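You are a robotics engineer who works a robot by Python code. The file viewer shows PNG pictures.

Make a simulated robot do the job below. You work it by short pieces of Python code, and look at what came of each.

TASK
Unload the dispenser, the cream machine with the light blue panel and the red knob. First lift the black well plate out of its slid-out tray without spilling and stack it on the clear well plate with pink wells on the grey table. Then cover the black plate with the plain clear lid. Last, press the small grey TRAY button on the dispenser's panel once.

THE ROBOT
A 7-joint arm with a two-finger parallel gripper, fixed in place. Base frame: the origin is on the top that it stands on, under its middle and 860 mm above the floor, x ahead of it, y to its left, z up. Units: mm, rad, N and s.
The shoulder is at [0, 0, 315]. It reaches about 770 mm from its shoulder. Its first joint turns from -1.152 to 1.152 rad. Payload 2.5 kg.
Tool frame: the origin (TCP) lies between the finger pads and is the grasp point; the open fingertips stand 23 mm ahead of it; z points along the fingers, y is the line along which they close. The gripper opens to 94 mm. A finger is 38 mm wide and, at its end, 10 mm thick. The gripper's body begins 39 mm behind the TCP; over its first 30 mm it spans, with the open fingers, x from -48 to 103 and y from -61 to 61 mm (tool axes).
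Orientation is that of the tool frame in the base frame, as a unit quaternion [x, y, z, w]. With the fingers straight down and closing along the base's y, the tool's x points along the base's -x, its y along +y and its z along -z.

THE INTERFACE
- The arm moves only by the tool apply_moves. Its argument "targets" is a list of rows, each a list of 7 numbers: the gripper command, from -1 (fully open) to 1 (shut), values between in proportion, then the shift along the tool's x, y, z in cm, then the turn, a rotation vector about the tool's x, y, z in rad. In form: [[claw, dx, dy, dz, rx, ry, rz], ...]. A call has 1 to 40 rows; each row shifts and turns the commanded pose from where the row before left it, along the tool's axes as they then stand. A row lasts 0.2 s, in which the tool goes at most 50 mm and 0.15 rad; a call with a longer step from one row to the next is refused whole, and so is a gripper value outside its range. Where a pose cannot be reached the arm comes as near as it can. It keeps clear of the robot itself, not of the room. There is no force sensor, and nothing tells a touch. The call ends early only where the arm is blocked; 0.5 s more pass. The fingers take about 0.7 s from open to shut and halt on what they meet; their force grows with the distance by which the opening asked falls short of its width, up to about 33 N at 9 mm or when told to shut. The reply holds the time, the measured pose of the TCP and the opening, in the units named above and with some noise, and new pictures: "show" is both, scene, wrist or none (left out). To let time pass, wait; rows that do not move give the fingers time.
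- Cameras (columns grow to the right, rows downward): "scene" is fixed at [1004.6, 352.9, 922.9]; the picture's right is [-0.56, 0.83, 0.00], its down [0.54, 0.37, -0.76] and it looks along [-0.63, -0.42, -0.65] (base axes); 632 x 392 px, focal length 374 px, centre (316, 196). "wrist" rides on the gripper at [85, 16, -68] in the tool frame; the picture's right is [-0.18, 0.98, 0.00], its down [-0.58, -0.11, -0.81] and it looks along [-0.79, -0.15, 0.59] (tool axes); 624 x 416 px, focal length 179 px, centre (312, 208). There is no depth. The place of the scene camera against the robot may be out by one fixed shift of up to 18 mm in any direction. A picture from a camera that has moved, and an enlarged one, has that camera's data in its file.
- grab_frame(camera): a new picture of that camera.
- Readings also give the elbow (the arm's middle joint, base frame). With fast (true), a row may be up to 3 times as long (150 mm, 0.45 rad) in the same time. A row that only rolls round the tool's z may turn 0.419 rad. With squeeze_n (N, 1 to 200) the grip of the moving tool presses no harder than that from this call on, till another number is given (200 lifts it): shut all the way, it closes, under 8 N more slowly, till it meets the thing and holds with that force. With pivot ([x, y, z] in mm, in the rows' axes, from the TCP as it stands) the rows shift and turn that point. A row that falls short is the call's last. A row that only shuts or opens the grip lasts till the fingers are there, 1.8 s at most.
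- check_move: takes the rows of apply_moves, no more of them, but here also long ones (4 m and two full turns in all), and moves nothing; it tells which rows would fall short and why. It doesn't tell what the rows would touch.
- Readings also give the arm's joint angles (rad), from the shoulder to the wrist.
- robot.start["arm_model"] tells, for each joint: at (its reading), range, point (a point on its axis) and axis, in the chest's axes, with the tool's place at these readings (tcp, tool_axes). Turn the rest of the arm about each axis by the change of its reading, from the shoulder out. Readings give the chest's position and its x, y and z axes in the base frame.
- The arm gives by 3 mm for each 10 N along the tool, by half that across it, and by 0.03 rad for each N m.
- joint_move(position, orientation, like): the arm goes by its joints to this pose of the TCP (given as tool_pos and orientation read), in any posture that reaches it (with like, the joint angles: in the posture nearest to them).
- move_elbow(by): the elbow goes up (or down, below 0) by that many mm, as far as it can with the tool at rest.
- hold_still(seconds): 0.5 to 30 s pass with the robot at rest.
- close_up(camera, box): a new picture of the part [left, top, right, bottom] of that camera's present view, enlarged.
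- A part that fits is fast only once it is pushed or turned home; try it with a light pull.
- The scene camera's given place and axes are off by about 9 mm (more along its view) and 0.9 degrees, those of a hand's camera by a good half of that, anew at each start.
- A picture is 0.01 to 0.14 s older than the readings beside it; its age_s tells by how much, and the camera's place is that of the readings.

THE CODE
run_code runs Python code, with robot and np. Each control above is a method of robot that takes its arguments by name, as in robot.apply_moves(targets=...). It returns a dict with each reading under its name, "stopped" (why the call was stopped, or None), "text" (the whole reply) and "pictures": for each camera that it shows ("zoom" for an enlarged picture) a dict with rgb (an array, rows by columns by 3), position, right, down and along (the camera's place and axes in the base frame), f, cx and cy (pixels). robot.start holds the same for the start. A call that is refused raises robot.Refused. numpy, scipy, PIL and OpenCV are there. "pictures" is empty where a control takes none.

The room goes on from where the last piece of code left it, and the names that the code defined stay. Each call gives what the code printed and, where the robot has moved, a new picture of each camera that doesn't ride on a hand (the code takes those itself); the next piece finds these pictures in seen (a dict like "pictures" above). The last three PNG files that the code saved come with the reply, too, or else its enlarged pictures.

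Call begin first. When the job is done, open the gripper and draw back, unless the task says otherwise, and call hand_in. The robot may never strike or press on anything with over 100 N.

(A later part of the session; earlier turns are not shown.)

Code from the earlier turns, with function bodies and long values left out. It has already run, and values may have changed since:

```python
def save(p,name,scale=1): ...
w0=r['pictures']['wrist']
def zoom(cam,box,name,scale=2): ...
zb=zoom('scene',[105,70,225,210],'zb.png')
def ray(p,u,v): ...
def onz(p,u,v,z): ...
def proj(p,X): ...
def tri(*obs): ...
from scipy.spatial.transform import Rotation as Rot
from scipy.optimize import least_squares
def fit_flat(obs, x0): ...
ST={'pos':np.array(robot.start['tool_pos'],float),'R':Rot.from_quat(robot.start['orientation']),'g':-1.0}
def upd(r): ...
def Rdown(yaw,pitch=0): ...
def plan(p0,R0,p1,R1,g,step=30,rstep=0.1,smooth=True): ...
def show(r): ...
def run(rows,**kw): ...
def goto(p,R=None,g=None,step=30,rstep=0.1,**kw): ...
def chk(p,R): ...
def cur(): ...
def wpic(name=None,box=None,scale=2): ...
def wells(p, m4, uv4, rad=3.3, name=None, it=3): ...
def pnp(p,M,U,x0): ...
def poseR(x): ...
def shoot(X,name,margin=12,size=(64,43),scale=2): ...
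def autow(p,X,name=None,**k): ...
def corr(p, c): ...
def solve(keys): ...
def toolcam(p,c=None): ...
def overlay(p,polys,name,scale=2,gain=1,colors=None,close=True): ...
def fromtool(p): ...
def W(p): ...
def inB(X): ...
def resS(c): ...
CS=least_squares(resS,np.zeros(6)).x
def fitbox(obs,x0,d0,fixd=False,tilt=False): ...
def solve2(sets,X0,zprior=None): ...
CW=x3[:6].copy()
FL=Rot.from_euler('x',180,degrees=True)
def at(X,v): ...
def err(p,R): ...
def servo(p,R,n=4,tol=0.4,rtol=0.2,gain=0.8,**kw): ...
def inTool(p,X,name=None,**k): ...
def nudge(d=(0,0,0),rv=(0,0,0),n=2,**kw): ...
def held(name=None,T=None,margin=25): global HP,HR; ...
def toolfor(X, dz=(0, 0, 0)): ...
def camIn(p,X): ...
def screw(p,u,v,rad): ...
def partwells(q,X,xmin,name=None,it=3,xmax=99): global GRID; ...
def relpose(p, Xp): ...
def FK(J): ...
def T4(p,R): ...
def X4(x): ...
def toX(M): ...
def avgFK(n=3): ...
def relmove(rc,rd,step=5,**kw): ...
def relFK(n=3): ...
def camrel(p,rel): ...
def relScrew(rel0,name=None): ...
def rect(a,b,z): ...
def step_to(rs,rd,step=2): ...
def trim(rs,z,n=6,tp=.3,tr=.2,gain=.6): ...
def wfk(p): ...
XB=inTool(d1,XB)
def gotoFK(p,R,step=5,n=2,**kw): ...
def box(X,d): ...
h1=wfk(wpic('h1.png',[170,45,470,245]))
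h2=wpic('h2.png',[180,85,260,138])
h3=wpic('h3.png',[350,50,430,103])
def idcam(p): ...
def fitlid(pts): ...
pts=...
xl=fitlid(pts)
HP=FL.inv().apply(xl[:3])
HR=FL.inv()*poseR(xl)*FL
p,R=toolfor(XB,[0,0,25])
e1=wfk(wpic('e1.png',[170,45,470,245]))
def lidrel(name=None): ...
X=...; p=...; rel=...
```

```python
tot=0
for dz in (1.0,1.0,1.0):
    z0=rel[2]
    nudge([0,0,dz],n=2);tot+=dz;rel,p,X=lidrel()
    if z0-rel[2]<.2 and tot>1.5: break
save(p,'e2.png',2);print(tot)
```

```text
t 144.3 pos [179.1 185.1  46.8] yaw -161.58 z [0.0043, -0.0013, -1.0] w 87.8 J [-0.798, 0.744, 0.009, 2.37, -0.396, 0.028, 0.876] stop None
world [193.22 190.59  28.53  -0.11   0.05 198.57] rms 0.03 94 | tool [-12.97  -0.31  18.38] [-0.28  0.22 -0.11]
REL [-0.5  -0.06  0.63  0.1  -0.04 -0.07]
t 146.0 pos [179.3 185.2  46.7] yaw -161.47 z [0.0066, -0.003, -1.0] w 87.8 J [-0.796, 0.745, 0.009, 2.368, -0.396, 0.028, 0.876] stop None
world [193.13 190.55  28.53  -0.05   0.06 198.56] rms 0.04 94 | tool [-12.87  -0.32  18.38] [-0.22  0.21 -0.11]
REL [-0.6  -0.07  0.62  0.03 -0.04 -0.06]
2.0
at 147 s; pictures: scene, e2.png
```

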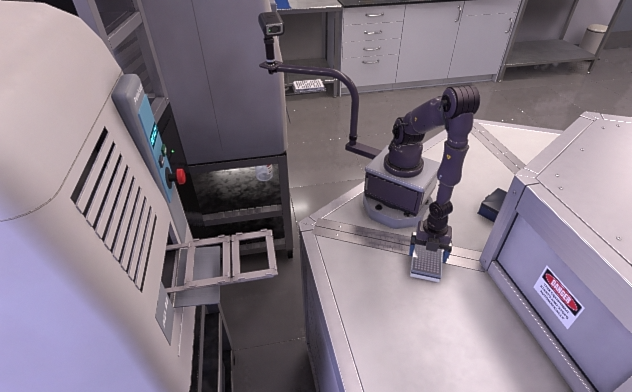

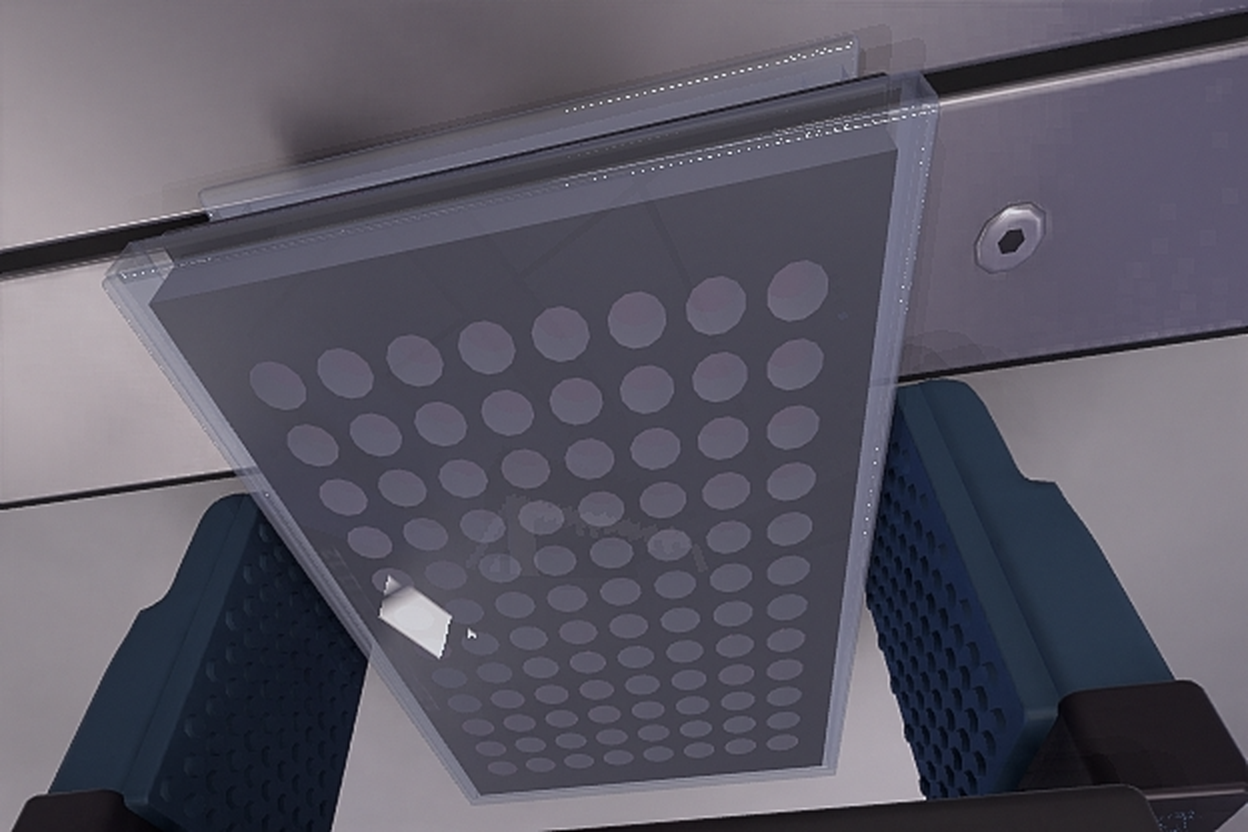

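```python
nudge([0,0,-0.8],n=1)
r=run([[1,0,0,0,0,0,0]]*2,squeeze_n=6)
ST['g']=-1.0
r=run([[-1,0,0,0,0,0,0],[-1,0,0,0,0,0,0],[-1,0,0,0,0,0,0]])
nudge([0,0,-12],n=5)
nudge([0,0,-35],n=3)
g1=wfk(shoot(XB,'g1.png',30));X=inTool(g1,XB)
r=goto([300,150,220],Rdown(170),step=35)
zs3=zoom('scene',[390,232,465,290],'zs3.png')
zt=zoom('scene',[160,210,300,310],'zt.png')
```

```text
t 147.5 pos [179.4 185.3  46.7] yaw -161.47 z [0.0066, -0.003, -1.0] w 87.8 J [-0.796, 0.745, 0.009, 2.368, -0.396, 0.028, 0.876] stop None
t 148.0 pos [180.6 187.5  46.8] yaw -161.47 z [0.0066, -0.003, -1.0] w 87.8 J [-0.801, 0.745, 0.007, 2.368, -0.394, 0.028, 0.878] stop None
t 149.0 pos [180.  187.1  45.6] yaw -161.47 z [0.0066, -0.003, -1.0] w 94.0 J [-0.803, 0.752, 0.005, 2.367, -0.394, 0.023, 0.878] stop None
t 150.3 pos [181.  187.8  56.9] yaw -161.47 z [0.0066, -0.003, -1.0] w 94.0 J [-0.78, 0.703, 0.028, 2.379, -0.393, 0.061, 0.871] stop None
t 151.3 pos [180.6 188.3  93.7] yaw -161.47 z [0.0066, -0.003, -1.0] w 94.0 J [-0.698, 0.559, 0.113, 2.414, -0.374, 0.18, 0.84] stop None
world [192.94 190.33  28.43  -0.03  -0.02 198.52] rms 0.02 96 | tool [-12.18  -0.44  64.86] [-0.24  0.3  -0.08]
t 154.3 pos [300.7 147.2 219.6] yaw 169.90 z [-0.0074, 0.0067, -0.9999] w 94.0 J [-0.262, 0.297, 0.216, 2.108, -0.08, 0.747, 0.705] stop None
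at 154 s; pictures: scene, g1.png, zs3.png, zt.png
```

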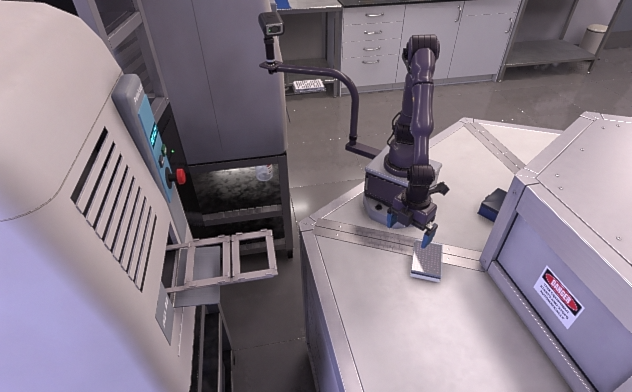

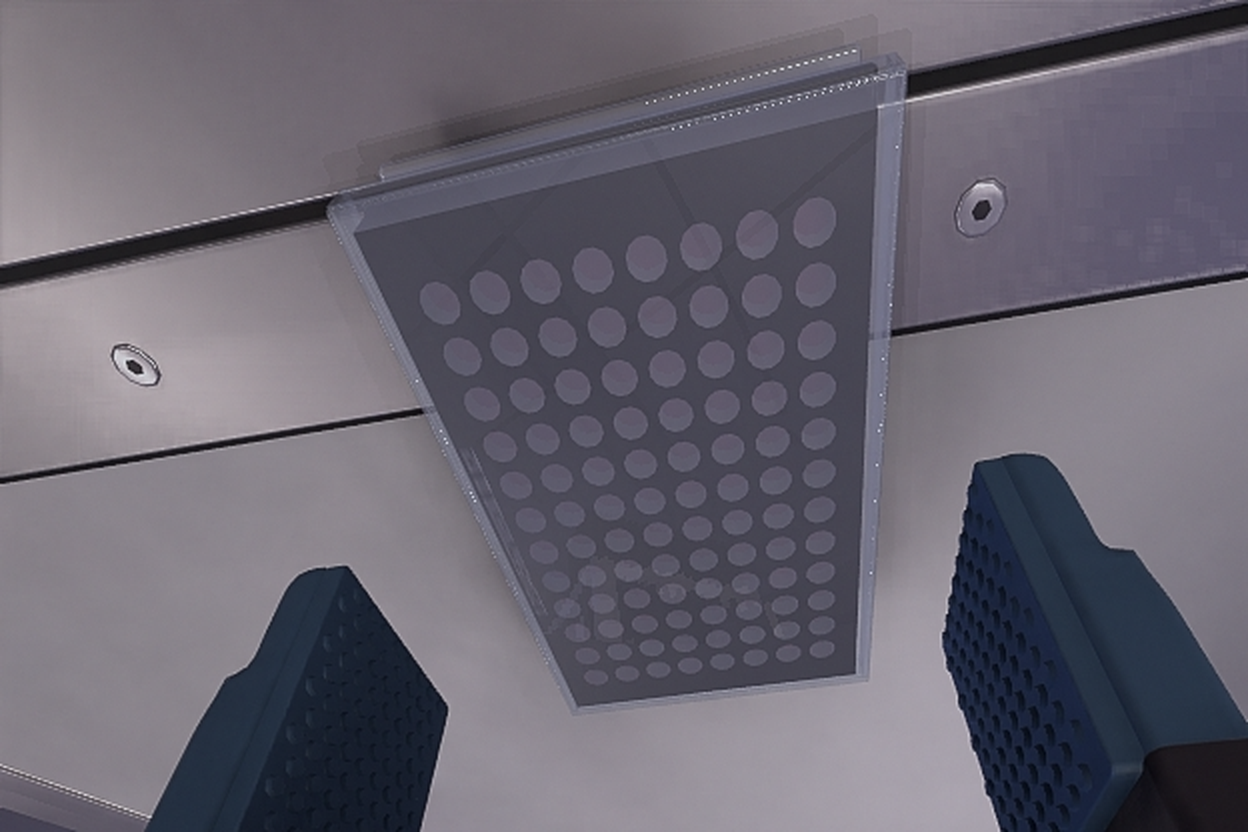

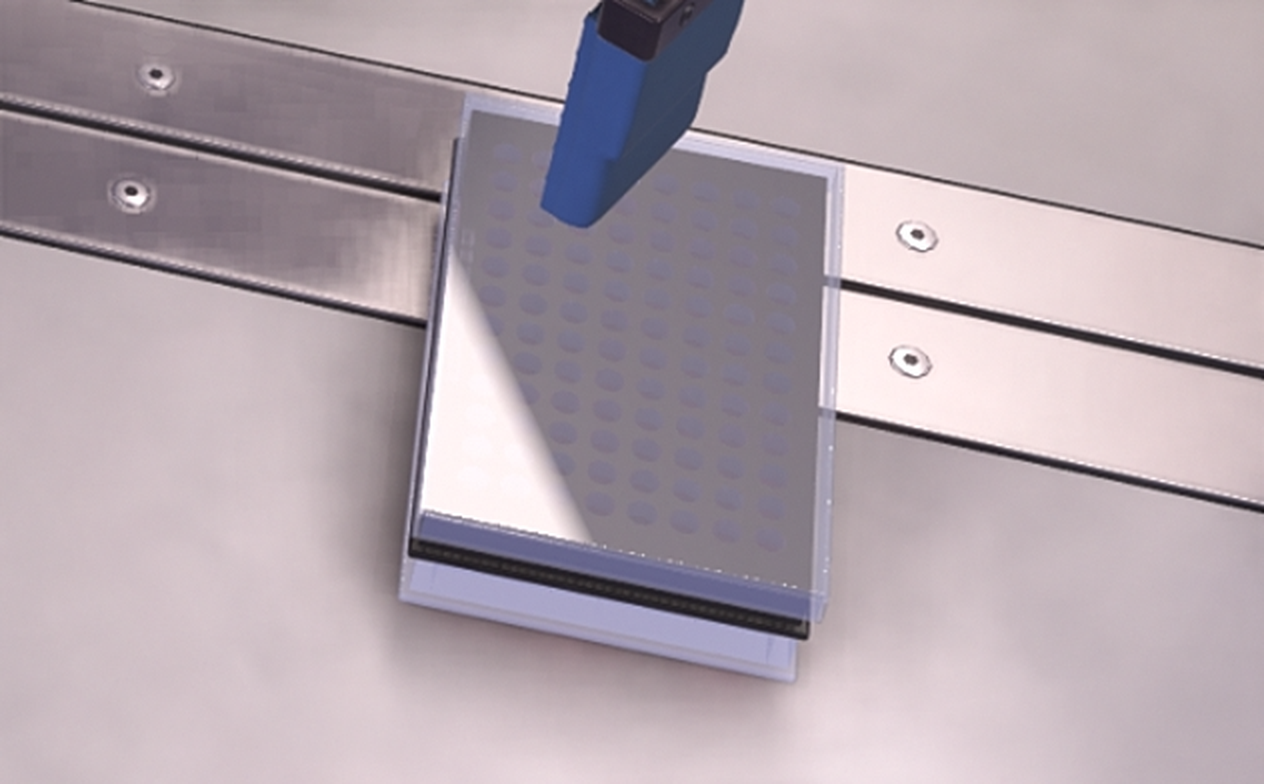

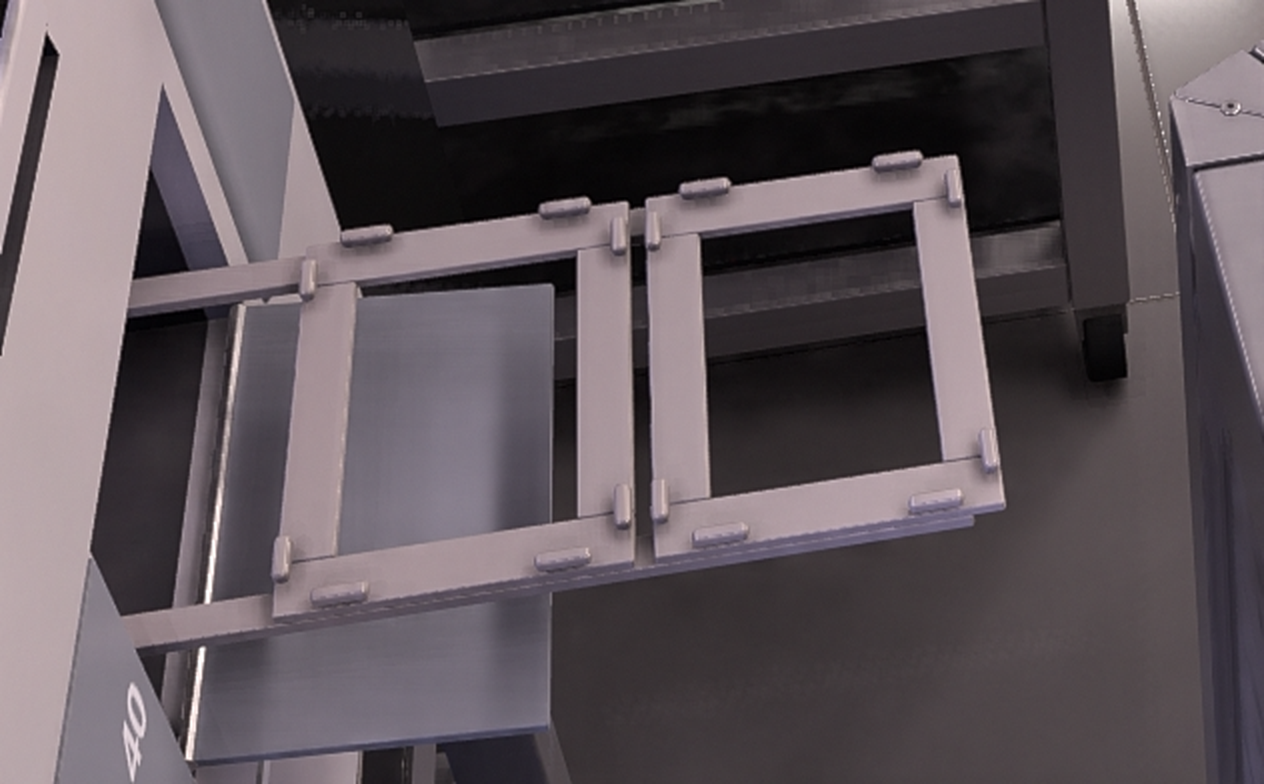

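```python
print(tri((corr(zb,CS),722/2,597/2),(corr(w0,CW),568/2,459/2)))
r=goto([400,-40,400],Rdown(150,-20),step=45,rstep=.14)
chk([455,-215,420],Rdown(135,-50))
r=goto([455,-215,420],Rdown(135,-50),step=40,rstep=.14)
k1=wfk(wpic('k1.png'))
```

```text
(array([ 594.51, -333.15,  372.99]), [array([-0.2, -0.2]), array([ 0. , -0.1])])
t 156.8 pos [396.9 -40.  399.6] yaw 150.25 z [0.2961, -0.1746, -0.9391] w 94.0 J [0.002, 0.079, -0.031, 1.756, -0.194, 1.004, 0.567] stop None
every row is in reach
t 158.5 pos [ 456.4 -212.   420.9] yaw 134.96 z [0.5421, -0.5425, -0.6418] w 94.0 J [0.099, 0.222, -0.255, 1.686, -0.627, 0.513, 0.897] stop None
at 159 s; pictures: scene, k1.png
```

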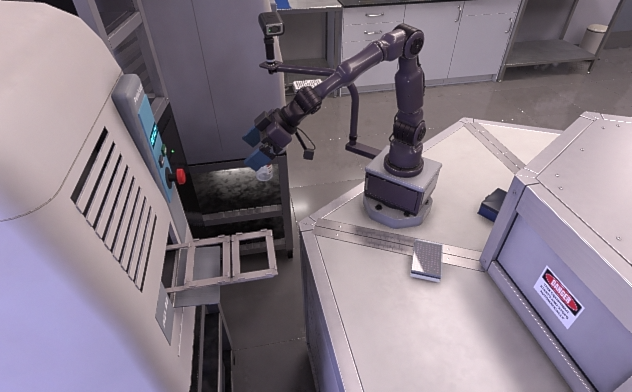

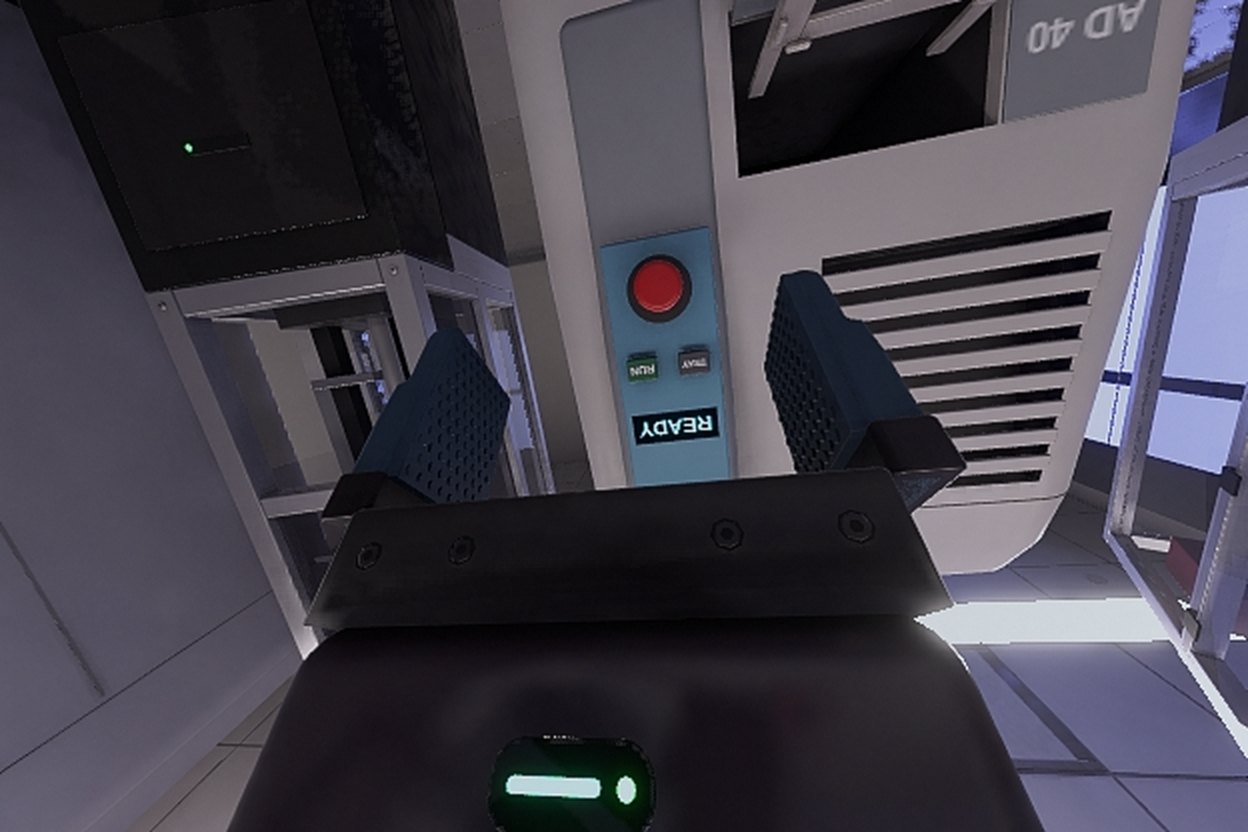

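```python
def lookbox(P,half,name):
    p=W(wfk(wpic()));u=proj(p,P);s=179.4*half/((P-p['position'])@p['along'])
    q=wpic(name,[max(0,u[0]-1.5*s),max(0,u[1]-s),min(624,u[0]+1.5*s),min(416,u[1]+s)]);q['tpos']=p['tpos'];q['tR']=p['tR'];return q
X,e=tri((corr(zb,CS),620/2,512/2),(W(k1),694/2,362/2));print(X,e);BT=X
k2=lookbox(BT+[-10,-10,-15],70,'k2.png')
r=goto([545,-215,440],Rdown(115,-55),step=35,rstep=.14)
k3=lookbox(BT+[-10,-10,-15],70,'k3.png')
r=goto([490,-300,460],Rdown(155,-50),step=35,rstep=.14)
k4=lookbox(BT+[-10,-10,-15],70,'k4.png')
```

```text
[ 626.34 -333.49  434.13] [array([0.1, 1.4]), array([-0.3,  0.6])]
t 161.8 pos [ 542.7 -215.9  439.9] yaw 114.44 z [0.3427, -0.7394, -0.5795] w 94.0 J [0.021, 0.611, -0.284, 1.094, -0.717, 0.935, 1.218] stop None
t 164.7 pos [ 490.9 -301.7  461.2] yaw 155.41 z [0.6987, -0.3277, -0.6359] w 94.0 J [0.803, 0.428, 0.325, 1.278, -0.059, 0.576, -0.099] stop None
at 166 s; pictures: scene, k2.png, k3.png, k4.png
```

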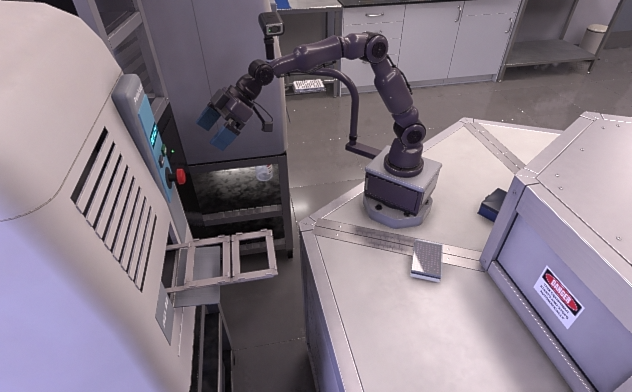

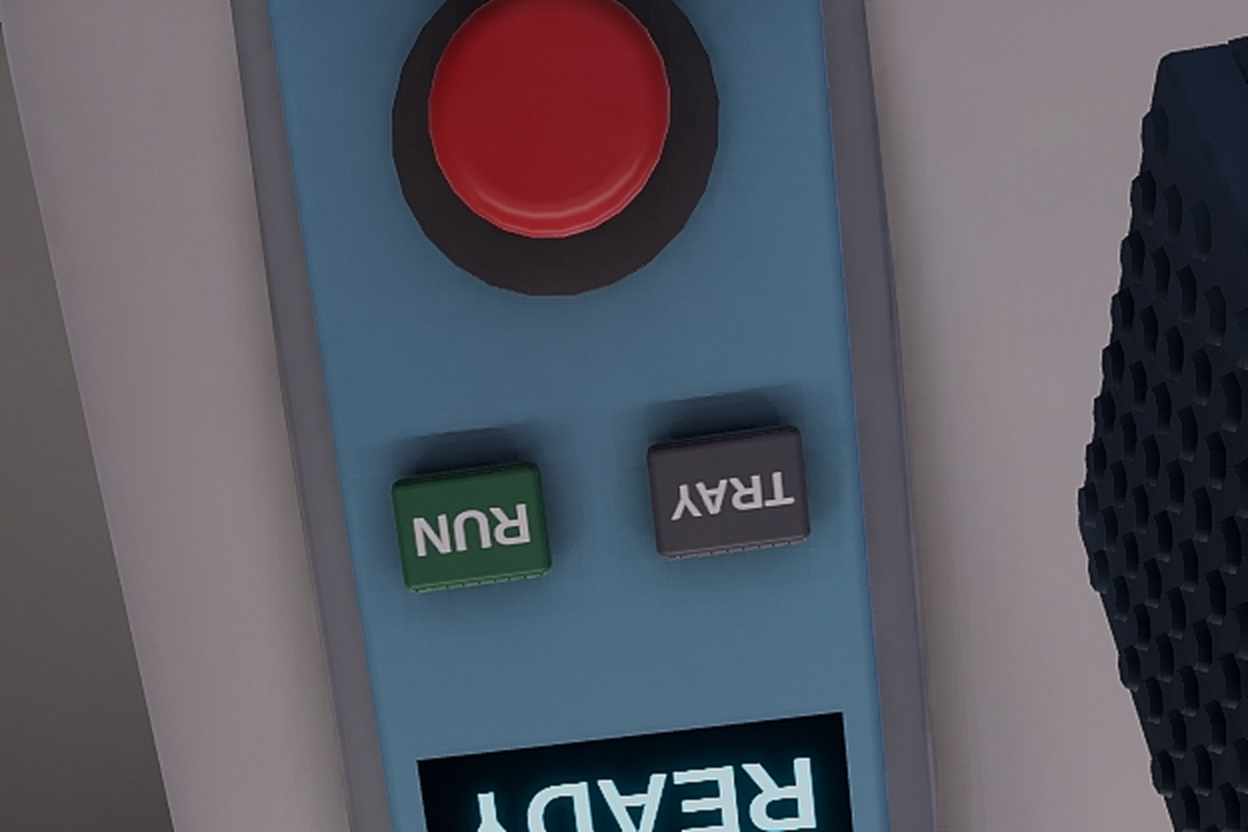

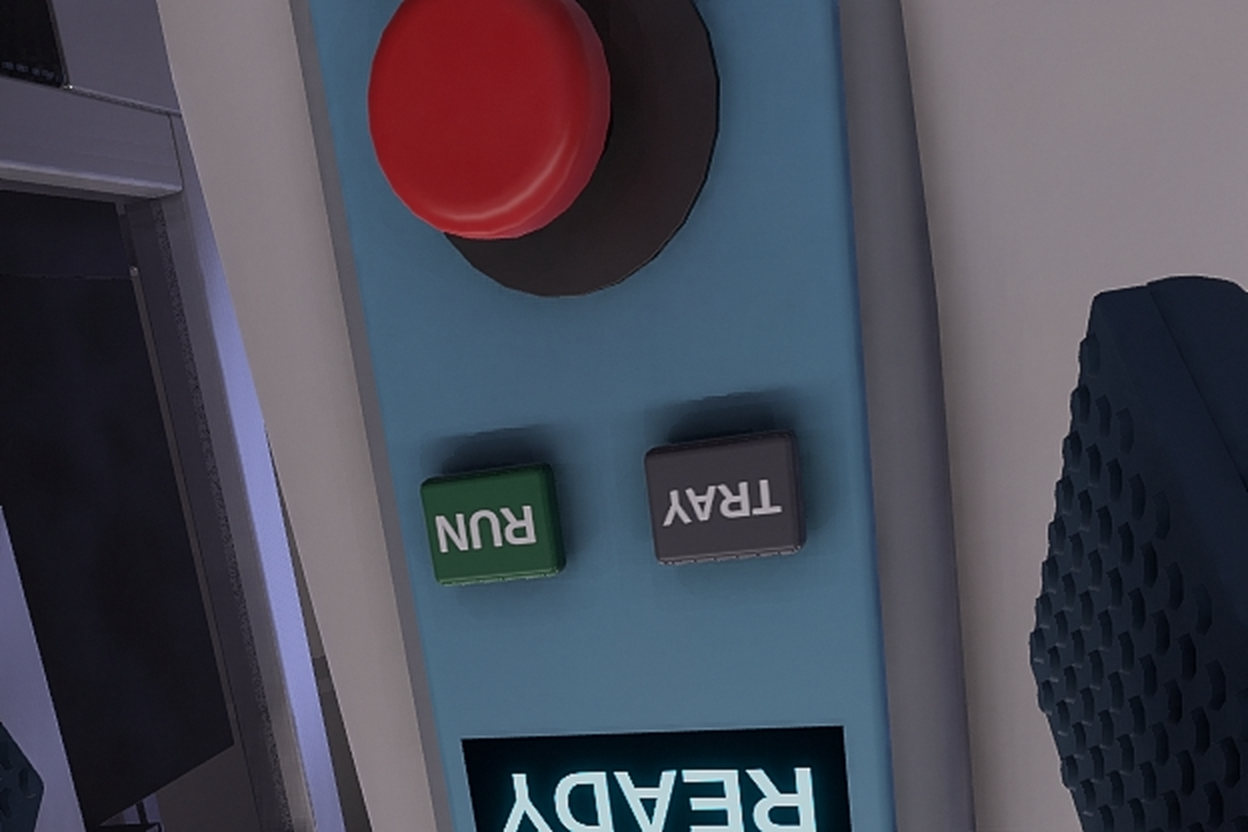

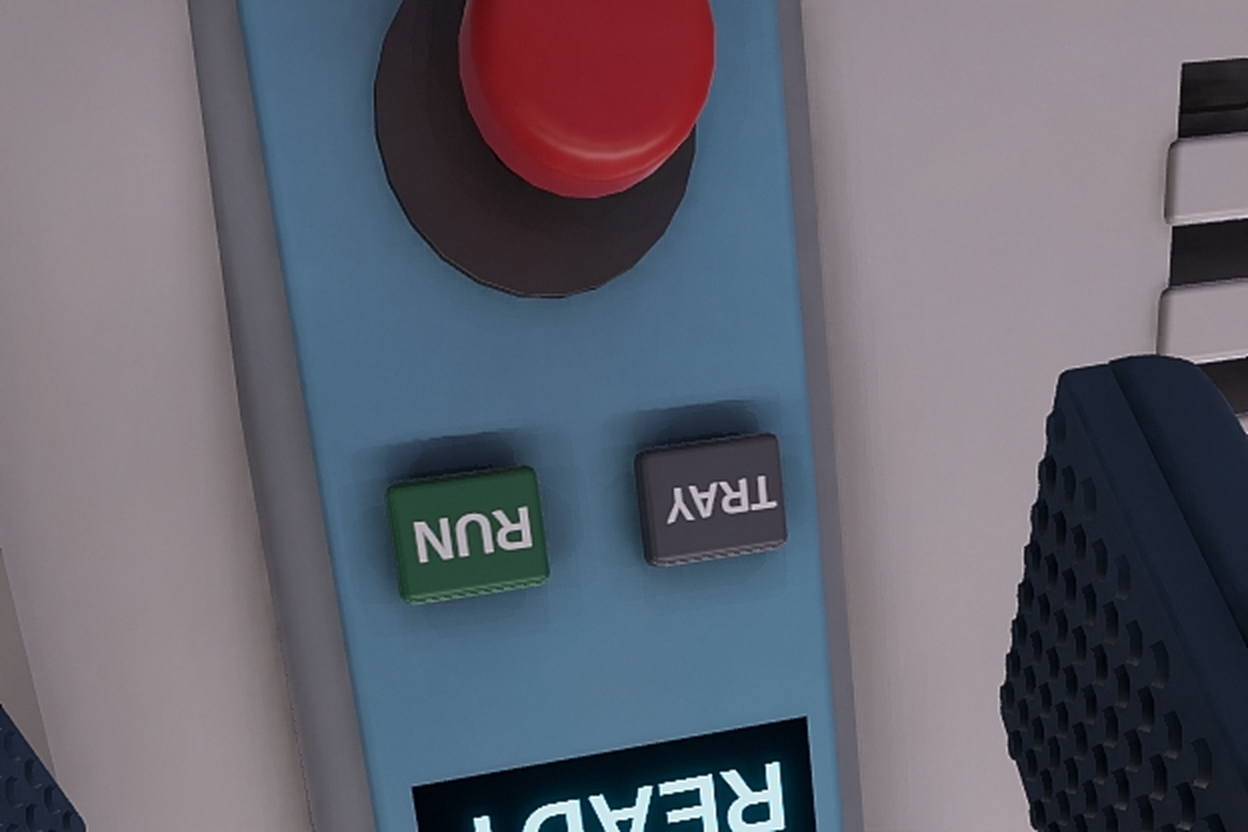

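```python
K=[W(k2),W(k3),W(k4)]
def t3(nm,uvs):
    X,e=tri(*[(p,u/2,v/2) for p,(u,v) in zip(K,uvs)]);print(nm,X,np.abs(e).max());return X
BT=t3('TRAY',[(731,494),(720,503),(721,499)])
BR=t3('RUN',[(472,530),(486,529),(473,535)])
Tt=t3('T',[(793,501),(780,511),(776,506)]);Ty=t3('Y',[(672,519),(663,526),(667,523)])
D1=t3('disp r',[(843,712),(844,726),(807,716)]);D2=t3('disp l',[(417,760),(462,739),(412,786)])
KB=t3('knob base top',[(553,296),(565,296),(543,297)])
KN=t3('knob face',[(549,112),(472,104),(596,42)])
hz=D1-D2;hz/=np.linalg.norm(hz);up=(D1+D2)/2-KB;up-=hz*(up@hz);up/=np.linalg.norm(up);nn=np.cross(up,hz);nn*=np.sign(nn[1])
print(hz.round(3).tolist(),up.round(3).tolist(),nn.round(3).tolist(),np.degrees(np.arctan2(nn[1],nn[0])),np.degrees(np.arcsin(nn[2])))
B=np.c_[hz,up,nn]
for nm,P in dict(BR=BR,Tt=Tt,Ty=Ty,D1=D1,D2=D2,KB=KB,KN=KN).items(): print(nm,(P-BT)@B)
def onplane(p,u,v,P,n): o,d=ray(p,u/2,v/2);return o+d*((P-o)@n)/(d@n)
print([((onplane(K[0],u,v,BT,nn)-BT)@B) for u,v in[(647,447),(802,425),(811,541),(657,559),(538,461),(552,573)]])
print([((onplane(W(k1),u,v,D1,nn)-BT)@B) for u,v in[(600,245),(709,227)]])
```

```text
TRAY [ 626.22 -332.28  434.2 ] 1.5
RUN [ 595.37 -363.89  434.44] 0.9
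T [ 633.18 -325.1   436.62] 1.3
Y [ 618.82 -339.38  436.98] 1.2
disp r [ 642.4  -325.88  475.27] 0.8
disp l [ 588.9  -379.82  475.44] 1.0
knob base top [ 612.54 -354.81  397.75] 1.1
knob face [ 592.13 -330.28  371.5 ] 1.0
[0.704, 0.71, -0.002] [0.009, -0.006, 1.0] [-0.71, 0.704, 0.011] 135.23438524081206 0.6108919903118321
BR [-44.16   0.14  -0.35]
Tt [9.99 2.44 0.14]
Ty [-10.26   2.75   0.28]
D1 [15.84 41.18 -6.54]
D2 [-60.13  41.18  -6.54]
KB [-25.54 -36.44  -6.54]
KN [-22.45 -63.03  24.94]
[array([-12.93, -10.17,   0.  ]), array([ 12.65, -10.29,   0.  ]), array([12.43,  9.12,  0.  ]), array([-13.32,   8.84,   0.  ]), array([-31.3 , -10.33,   0.  ]), array([-31.3 ,   8.95,  -0.  ])]
[array([ -65.37, -104.91,   -6.54]), array([  21.76, -103.03,   -6.54])]
at 166 s; pictures: none, as the robot has not moved
```

```python
nn=np.array([np.cos(np.radians(135.2)),np.sin(np.radians(135.2)),0]);hz=np.array([nn[1],-nn[0],0]);B=np.c_[hz,[0,0,1],nn]
BC=BT+hz*(-0.3)+[0,0,-0.6]
RB=Rdown(135.2,-90)
def tip():
    F=avgFK(1);t=(F[:3,3]+F[:3,2]*23-BC)@B;print('tip (side,up,gap)',t,(RB.inv()*Rot.from_matrix(F[:3,:3])).as_rotvec(degrees=True));return t
print(robot.check_move(targets=plan(ST['pos'],ST['R'],BC+nn*(23+110),RB,-1,25,.08))['text'])
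r=goto(BC+nn*(23+110),RB,step=25,rstep=.08);tip()
chk(BC+nn*(23-8),RB)
k5=wfk(wpic('k5.png'))
```

```text
every row is in reach
t 169.0 pos [ 533.7 -237.   432.2] yaw -168.58 z [0.7128, -0.7014, -0.0029] w 94.0 J [-0.576, 0.986, -1.4, 1.665, 0.166, -0.278, 0.801] stop None
tip (side,up,gap) [  1.72  -0.99 108.73] [-0.38  0.25 -0.17]
every row is in reach
at 171 s; pictures: scene, k5.png
```

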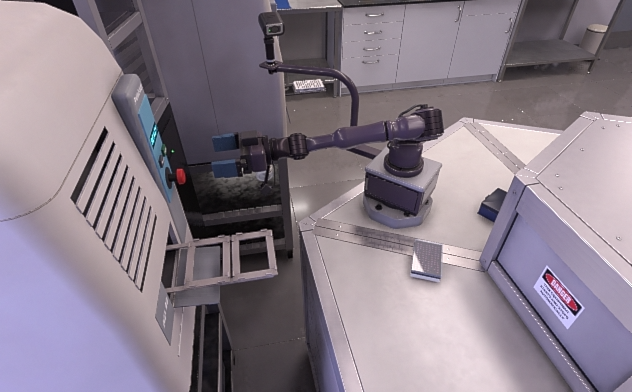

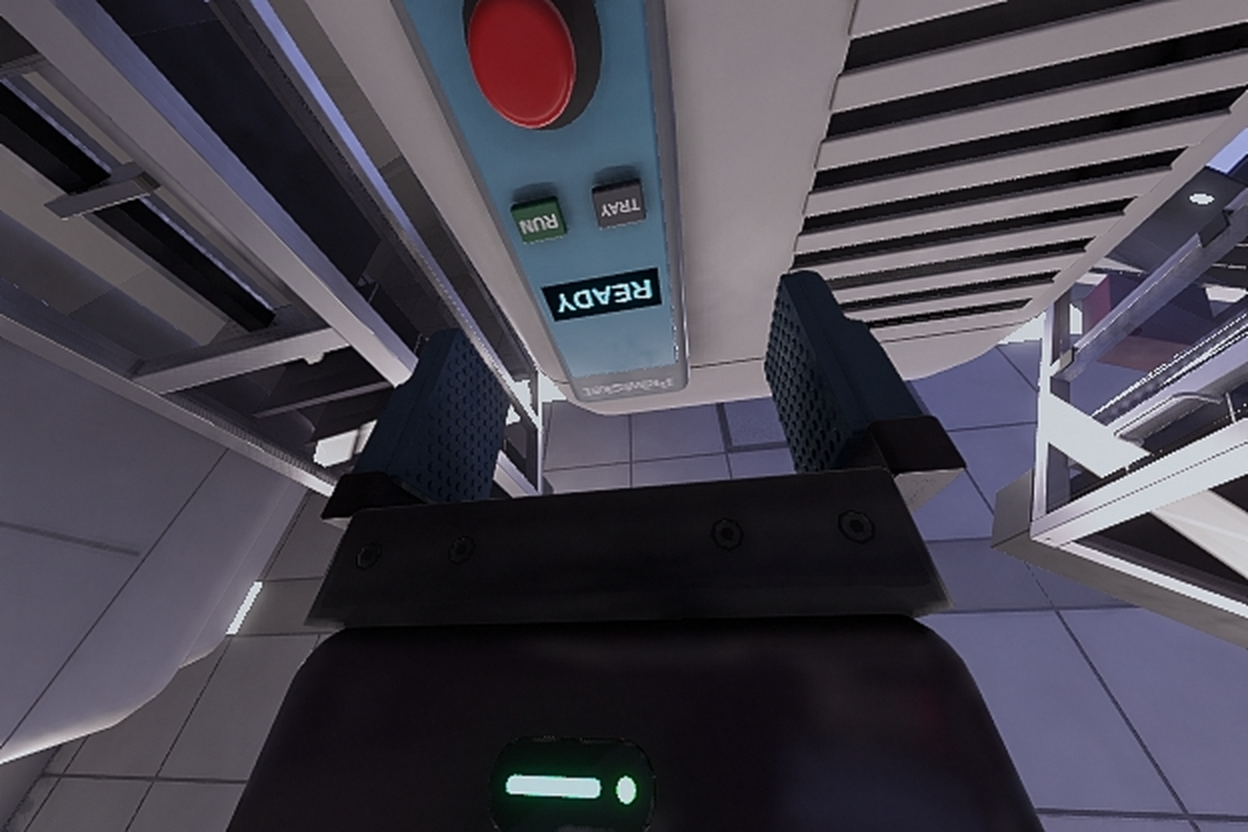

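```python
ST['g']=1.0
r=run([[1,0,0,0,0,0,0]],squeeze_n=15)
gotoFK(BC+nn*(23+42),RB,step=15);t=tip()
k6=wfk(wpic(None,[220,40,420,220]))
def sq(c,w,h): return [c+hz*a*w+np.array([0,0,b*h]) for a,b in[(1,1),(1,-1),(-1,-1),(-1,1)]]
Fm=T4(k6['tpos'],k6['tR'])
tp=[Fm[:3,3]+Fm[:3,:3]@np.array([a*19,b*10,23+t[2]]) for a,b in[(1,1),(1,-1),(-1,-1),(-1,1)]]
tp0=[Fm[:3,3]+Fm[:3,:3]@np.array([a*19,b*10,23]) for a,b in[(1,1),(1,-1),(-1,-1),(-1,1)]]
overlay(W(k6),[sq(BC,13,9.6),tp,tp0],'k6.png',2,1.4,[(0,255,0),(255,255,0),(255,0,255)])
zp=zoom('scene',[135,115,255,195],'zp.png')
```

```text
t 175.3 pos [ 533.8 -237.1  431.7] yaw 94.12 z [0.7084, -0.7058, -0.0024] w 0.0 J [-0.578, 0.995, -1.405, 1.662, 0.18, -0.267, 0.805] stop None
t 178.0 pos [ 579.3 -286.7  434.5] yaw 112.72 z [0.7124, -0.7017, -0.0037] w 0.0 J [-0.319, 1.038, -1.279, 1.358, 0.162, -0.192, 0.813] stop None
tip (side,up,gap) [ 0.39  0.94 43.06] [-0.34  0.17  0.11]
at 180 s; pictures: scene, k6.png, zp.png
```

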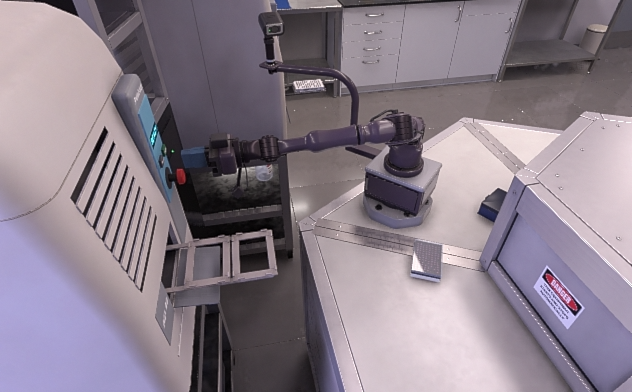

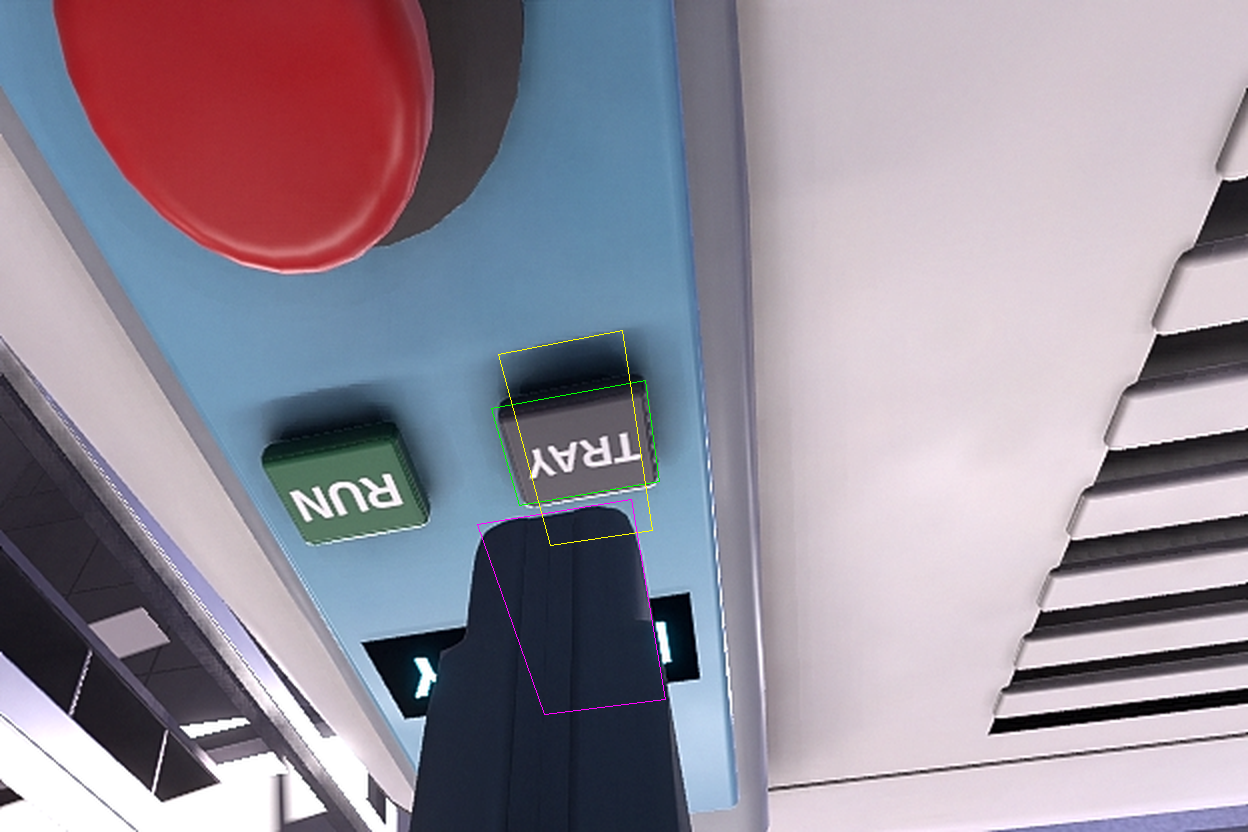

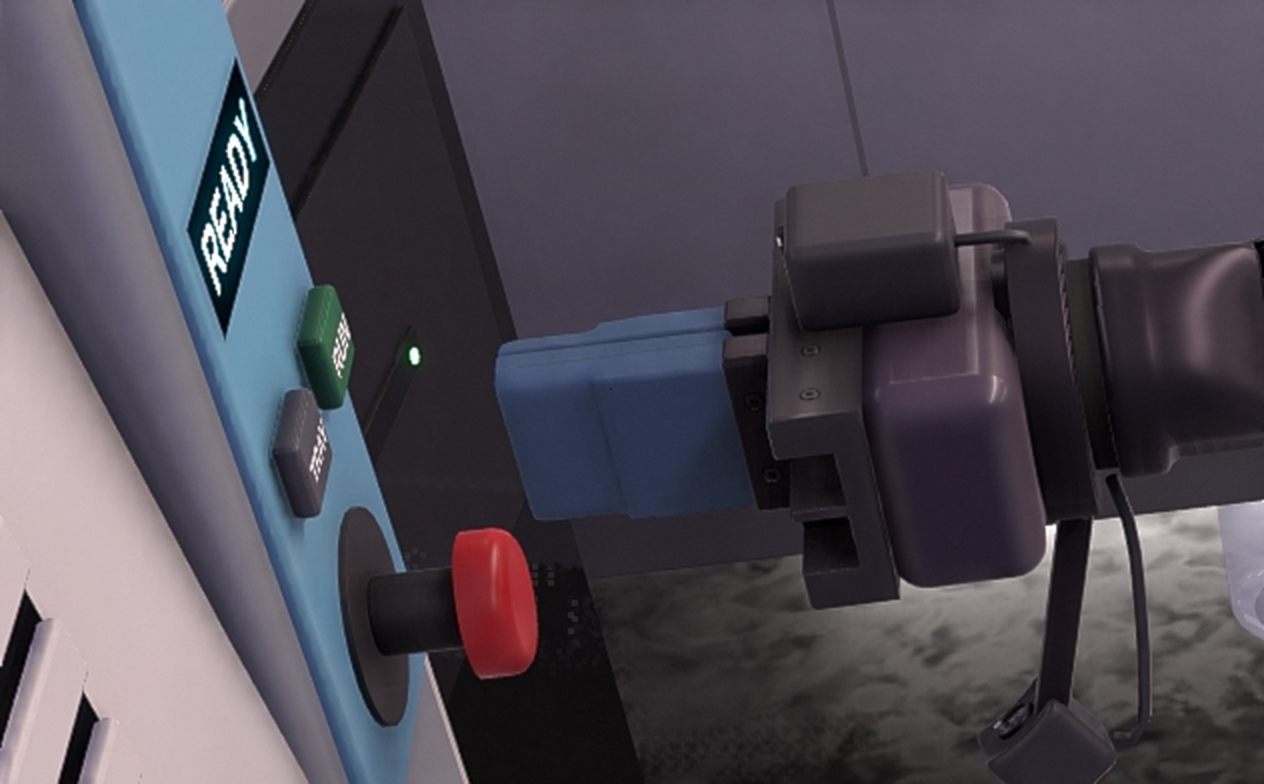

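```python
nudge([0.5,0,37],n=8);t=tip()
zp=zoom('scene',[135,125,225,190],'zp.png')
k7=wpic('k7.png',[220,70,420,230])
```

```text
t 181.6 pos [ 607.1 -312.   432.9] yaw 112.77 z [0.7137, -0.7004, -0.0055] w 0.0 J [-0.169, 1.1, -1.227, 1.136, 0.176, -0.112, 0.824] stop None
tip (side,up,gap) [ 1.42 -1.39  4.55] [-0.27  0.26  0.17]
at 182 s; pictures: scene, zp.png, k7.png
```

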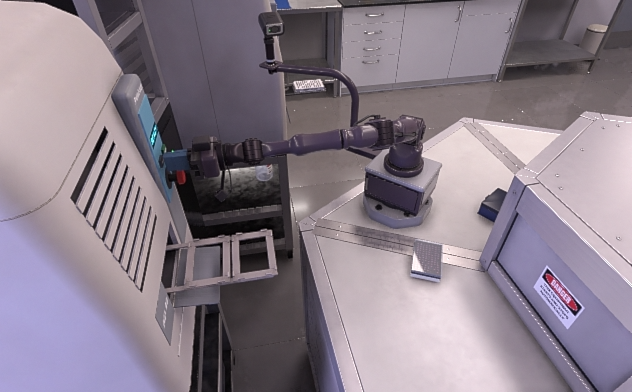

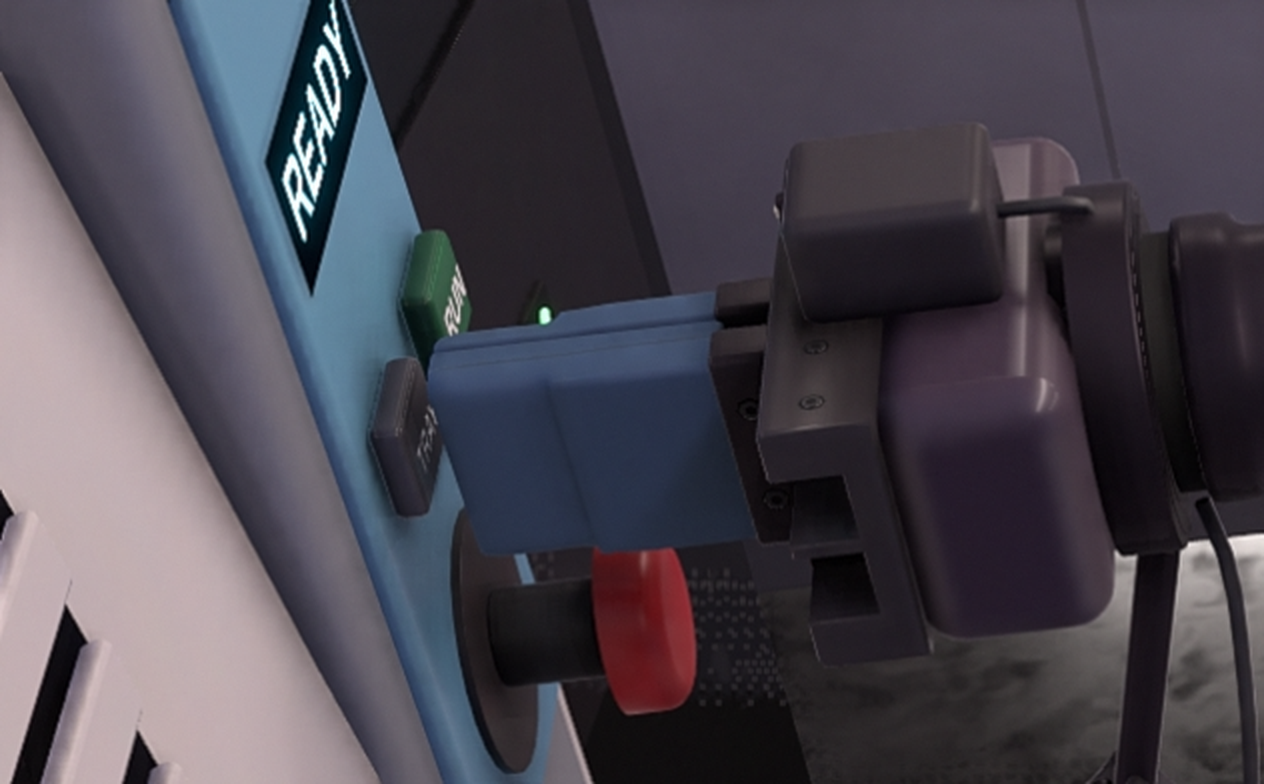

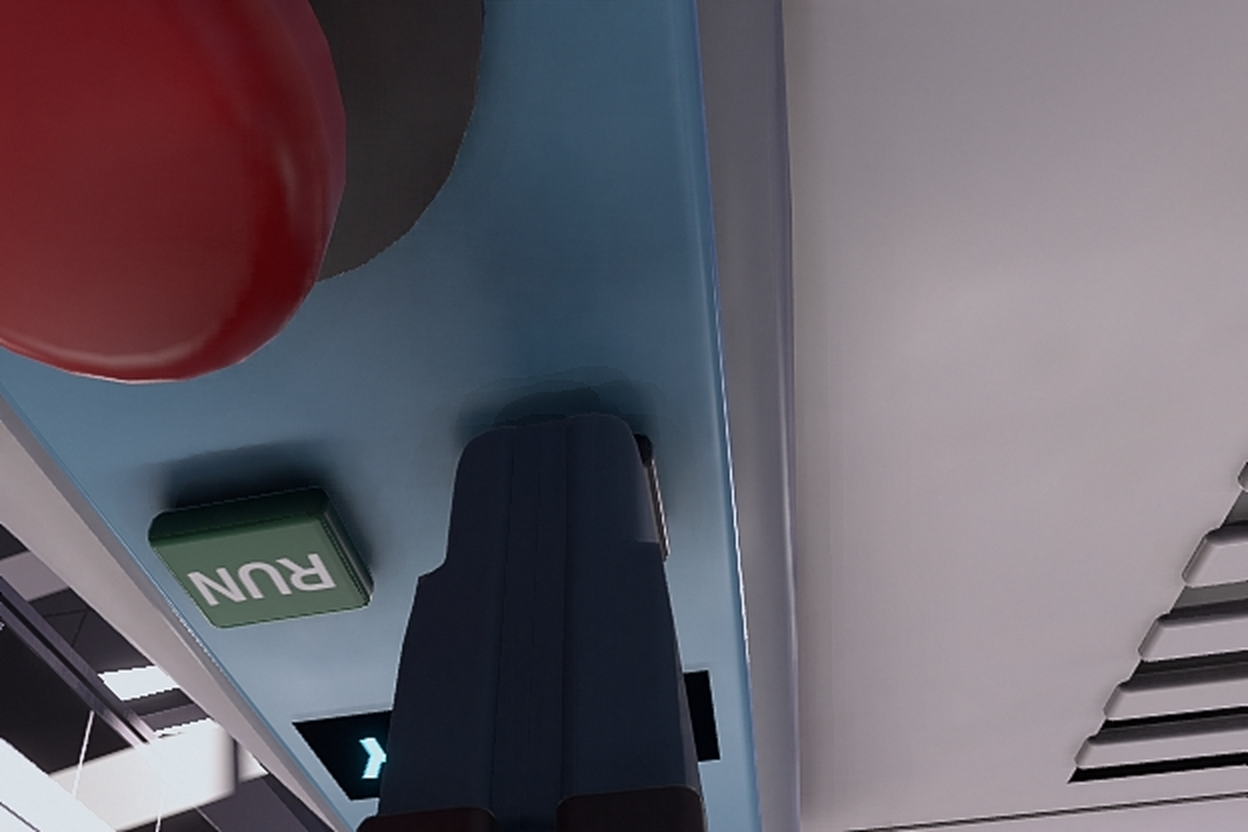

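```python
r=nudge([0,0,10.5],n=5)
pF,RF=FK(r['joint angles']);print((pF+RF.apply([0,0,23])-BC)@B)
zp2=zoom('scene',[135,125,225,190],'zp2.png')
```

```text
t 183.4 pos [ 611.7 -318.8  433.3] yaw 101.37 z [0.7115, -0.7027, -0.0042] w 0.0 J [-0.134, 1.112, -1.216, 1.084, 0.178, -0.093, 0.826] stop None
[ 0.25 -1.02 -3.55]
at 184 s; pictures: scene, zp2.png
```

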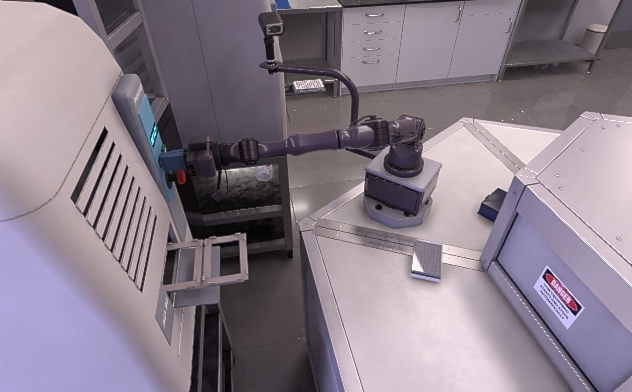

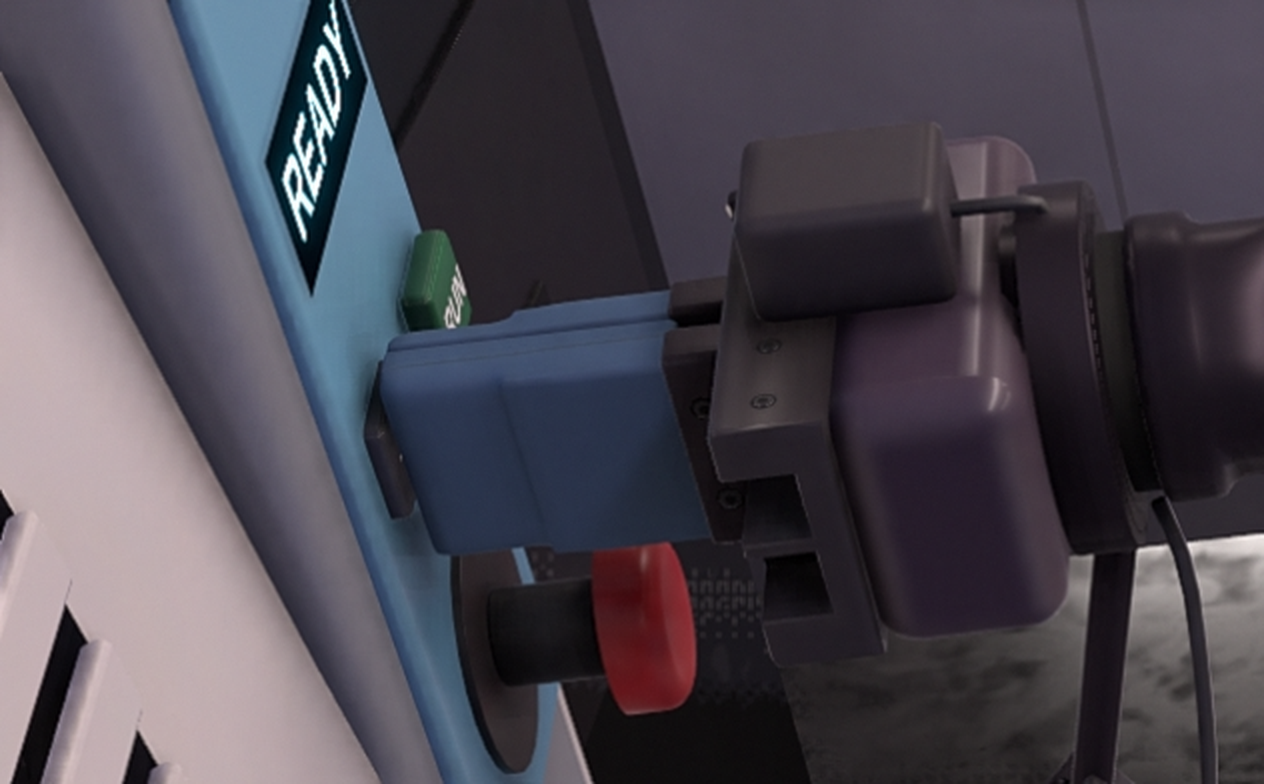

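```python
nudge([0,0,-40],n=4)
nudge([0,0,-90],n=4)
ST['g']=-1.0
r=run([[-1,0,0,0,0,0,0]],squeeze_n=200)
r=robot.hold_still(seconds=5);upd(r)
k8=wpic('k8.png')
zq=zoom('scene',[110,110,310,330],'zq.png')
zs3=zoom('scene',[390,232,465,290],'zs3.png')
```

```text
t 186.9 pos [ 584.1 -292.1  433.5] yaw 101.48 z [0.7141, -0.7, -0.0042] w 0.0 J [-0.29, 1.045, -1.262, 1.321, 0.173, -0.183, 0.803] stop None
t 188.0 pos [ 520.  -228.7  433.5] yaw 94.30 z [0.7128, -0.7013, -0.0024] w 0.0 J [-0.639, 0.979, -1.44, 1.733, 0.143, -0.291, 0.834] stop None
t 189.0 pos [ 520.  -228.6  433.3] yaw 179.53 z [0.7128, -0.7014, -0.0055] w 93.8 J [-0.639, 0.981, -1.44, 1.731, 0.14, -0.29, 0.831] stop None
at 194 s; pictures: scene, k8.png, zq.png, zs3.png
```

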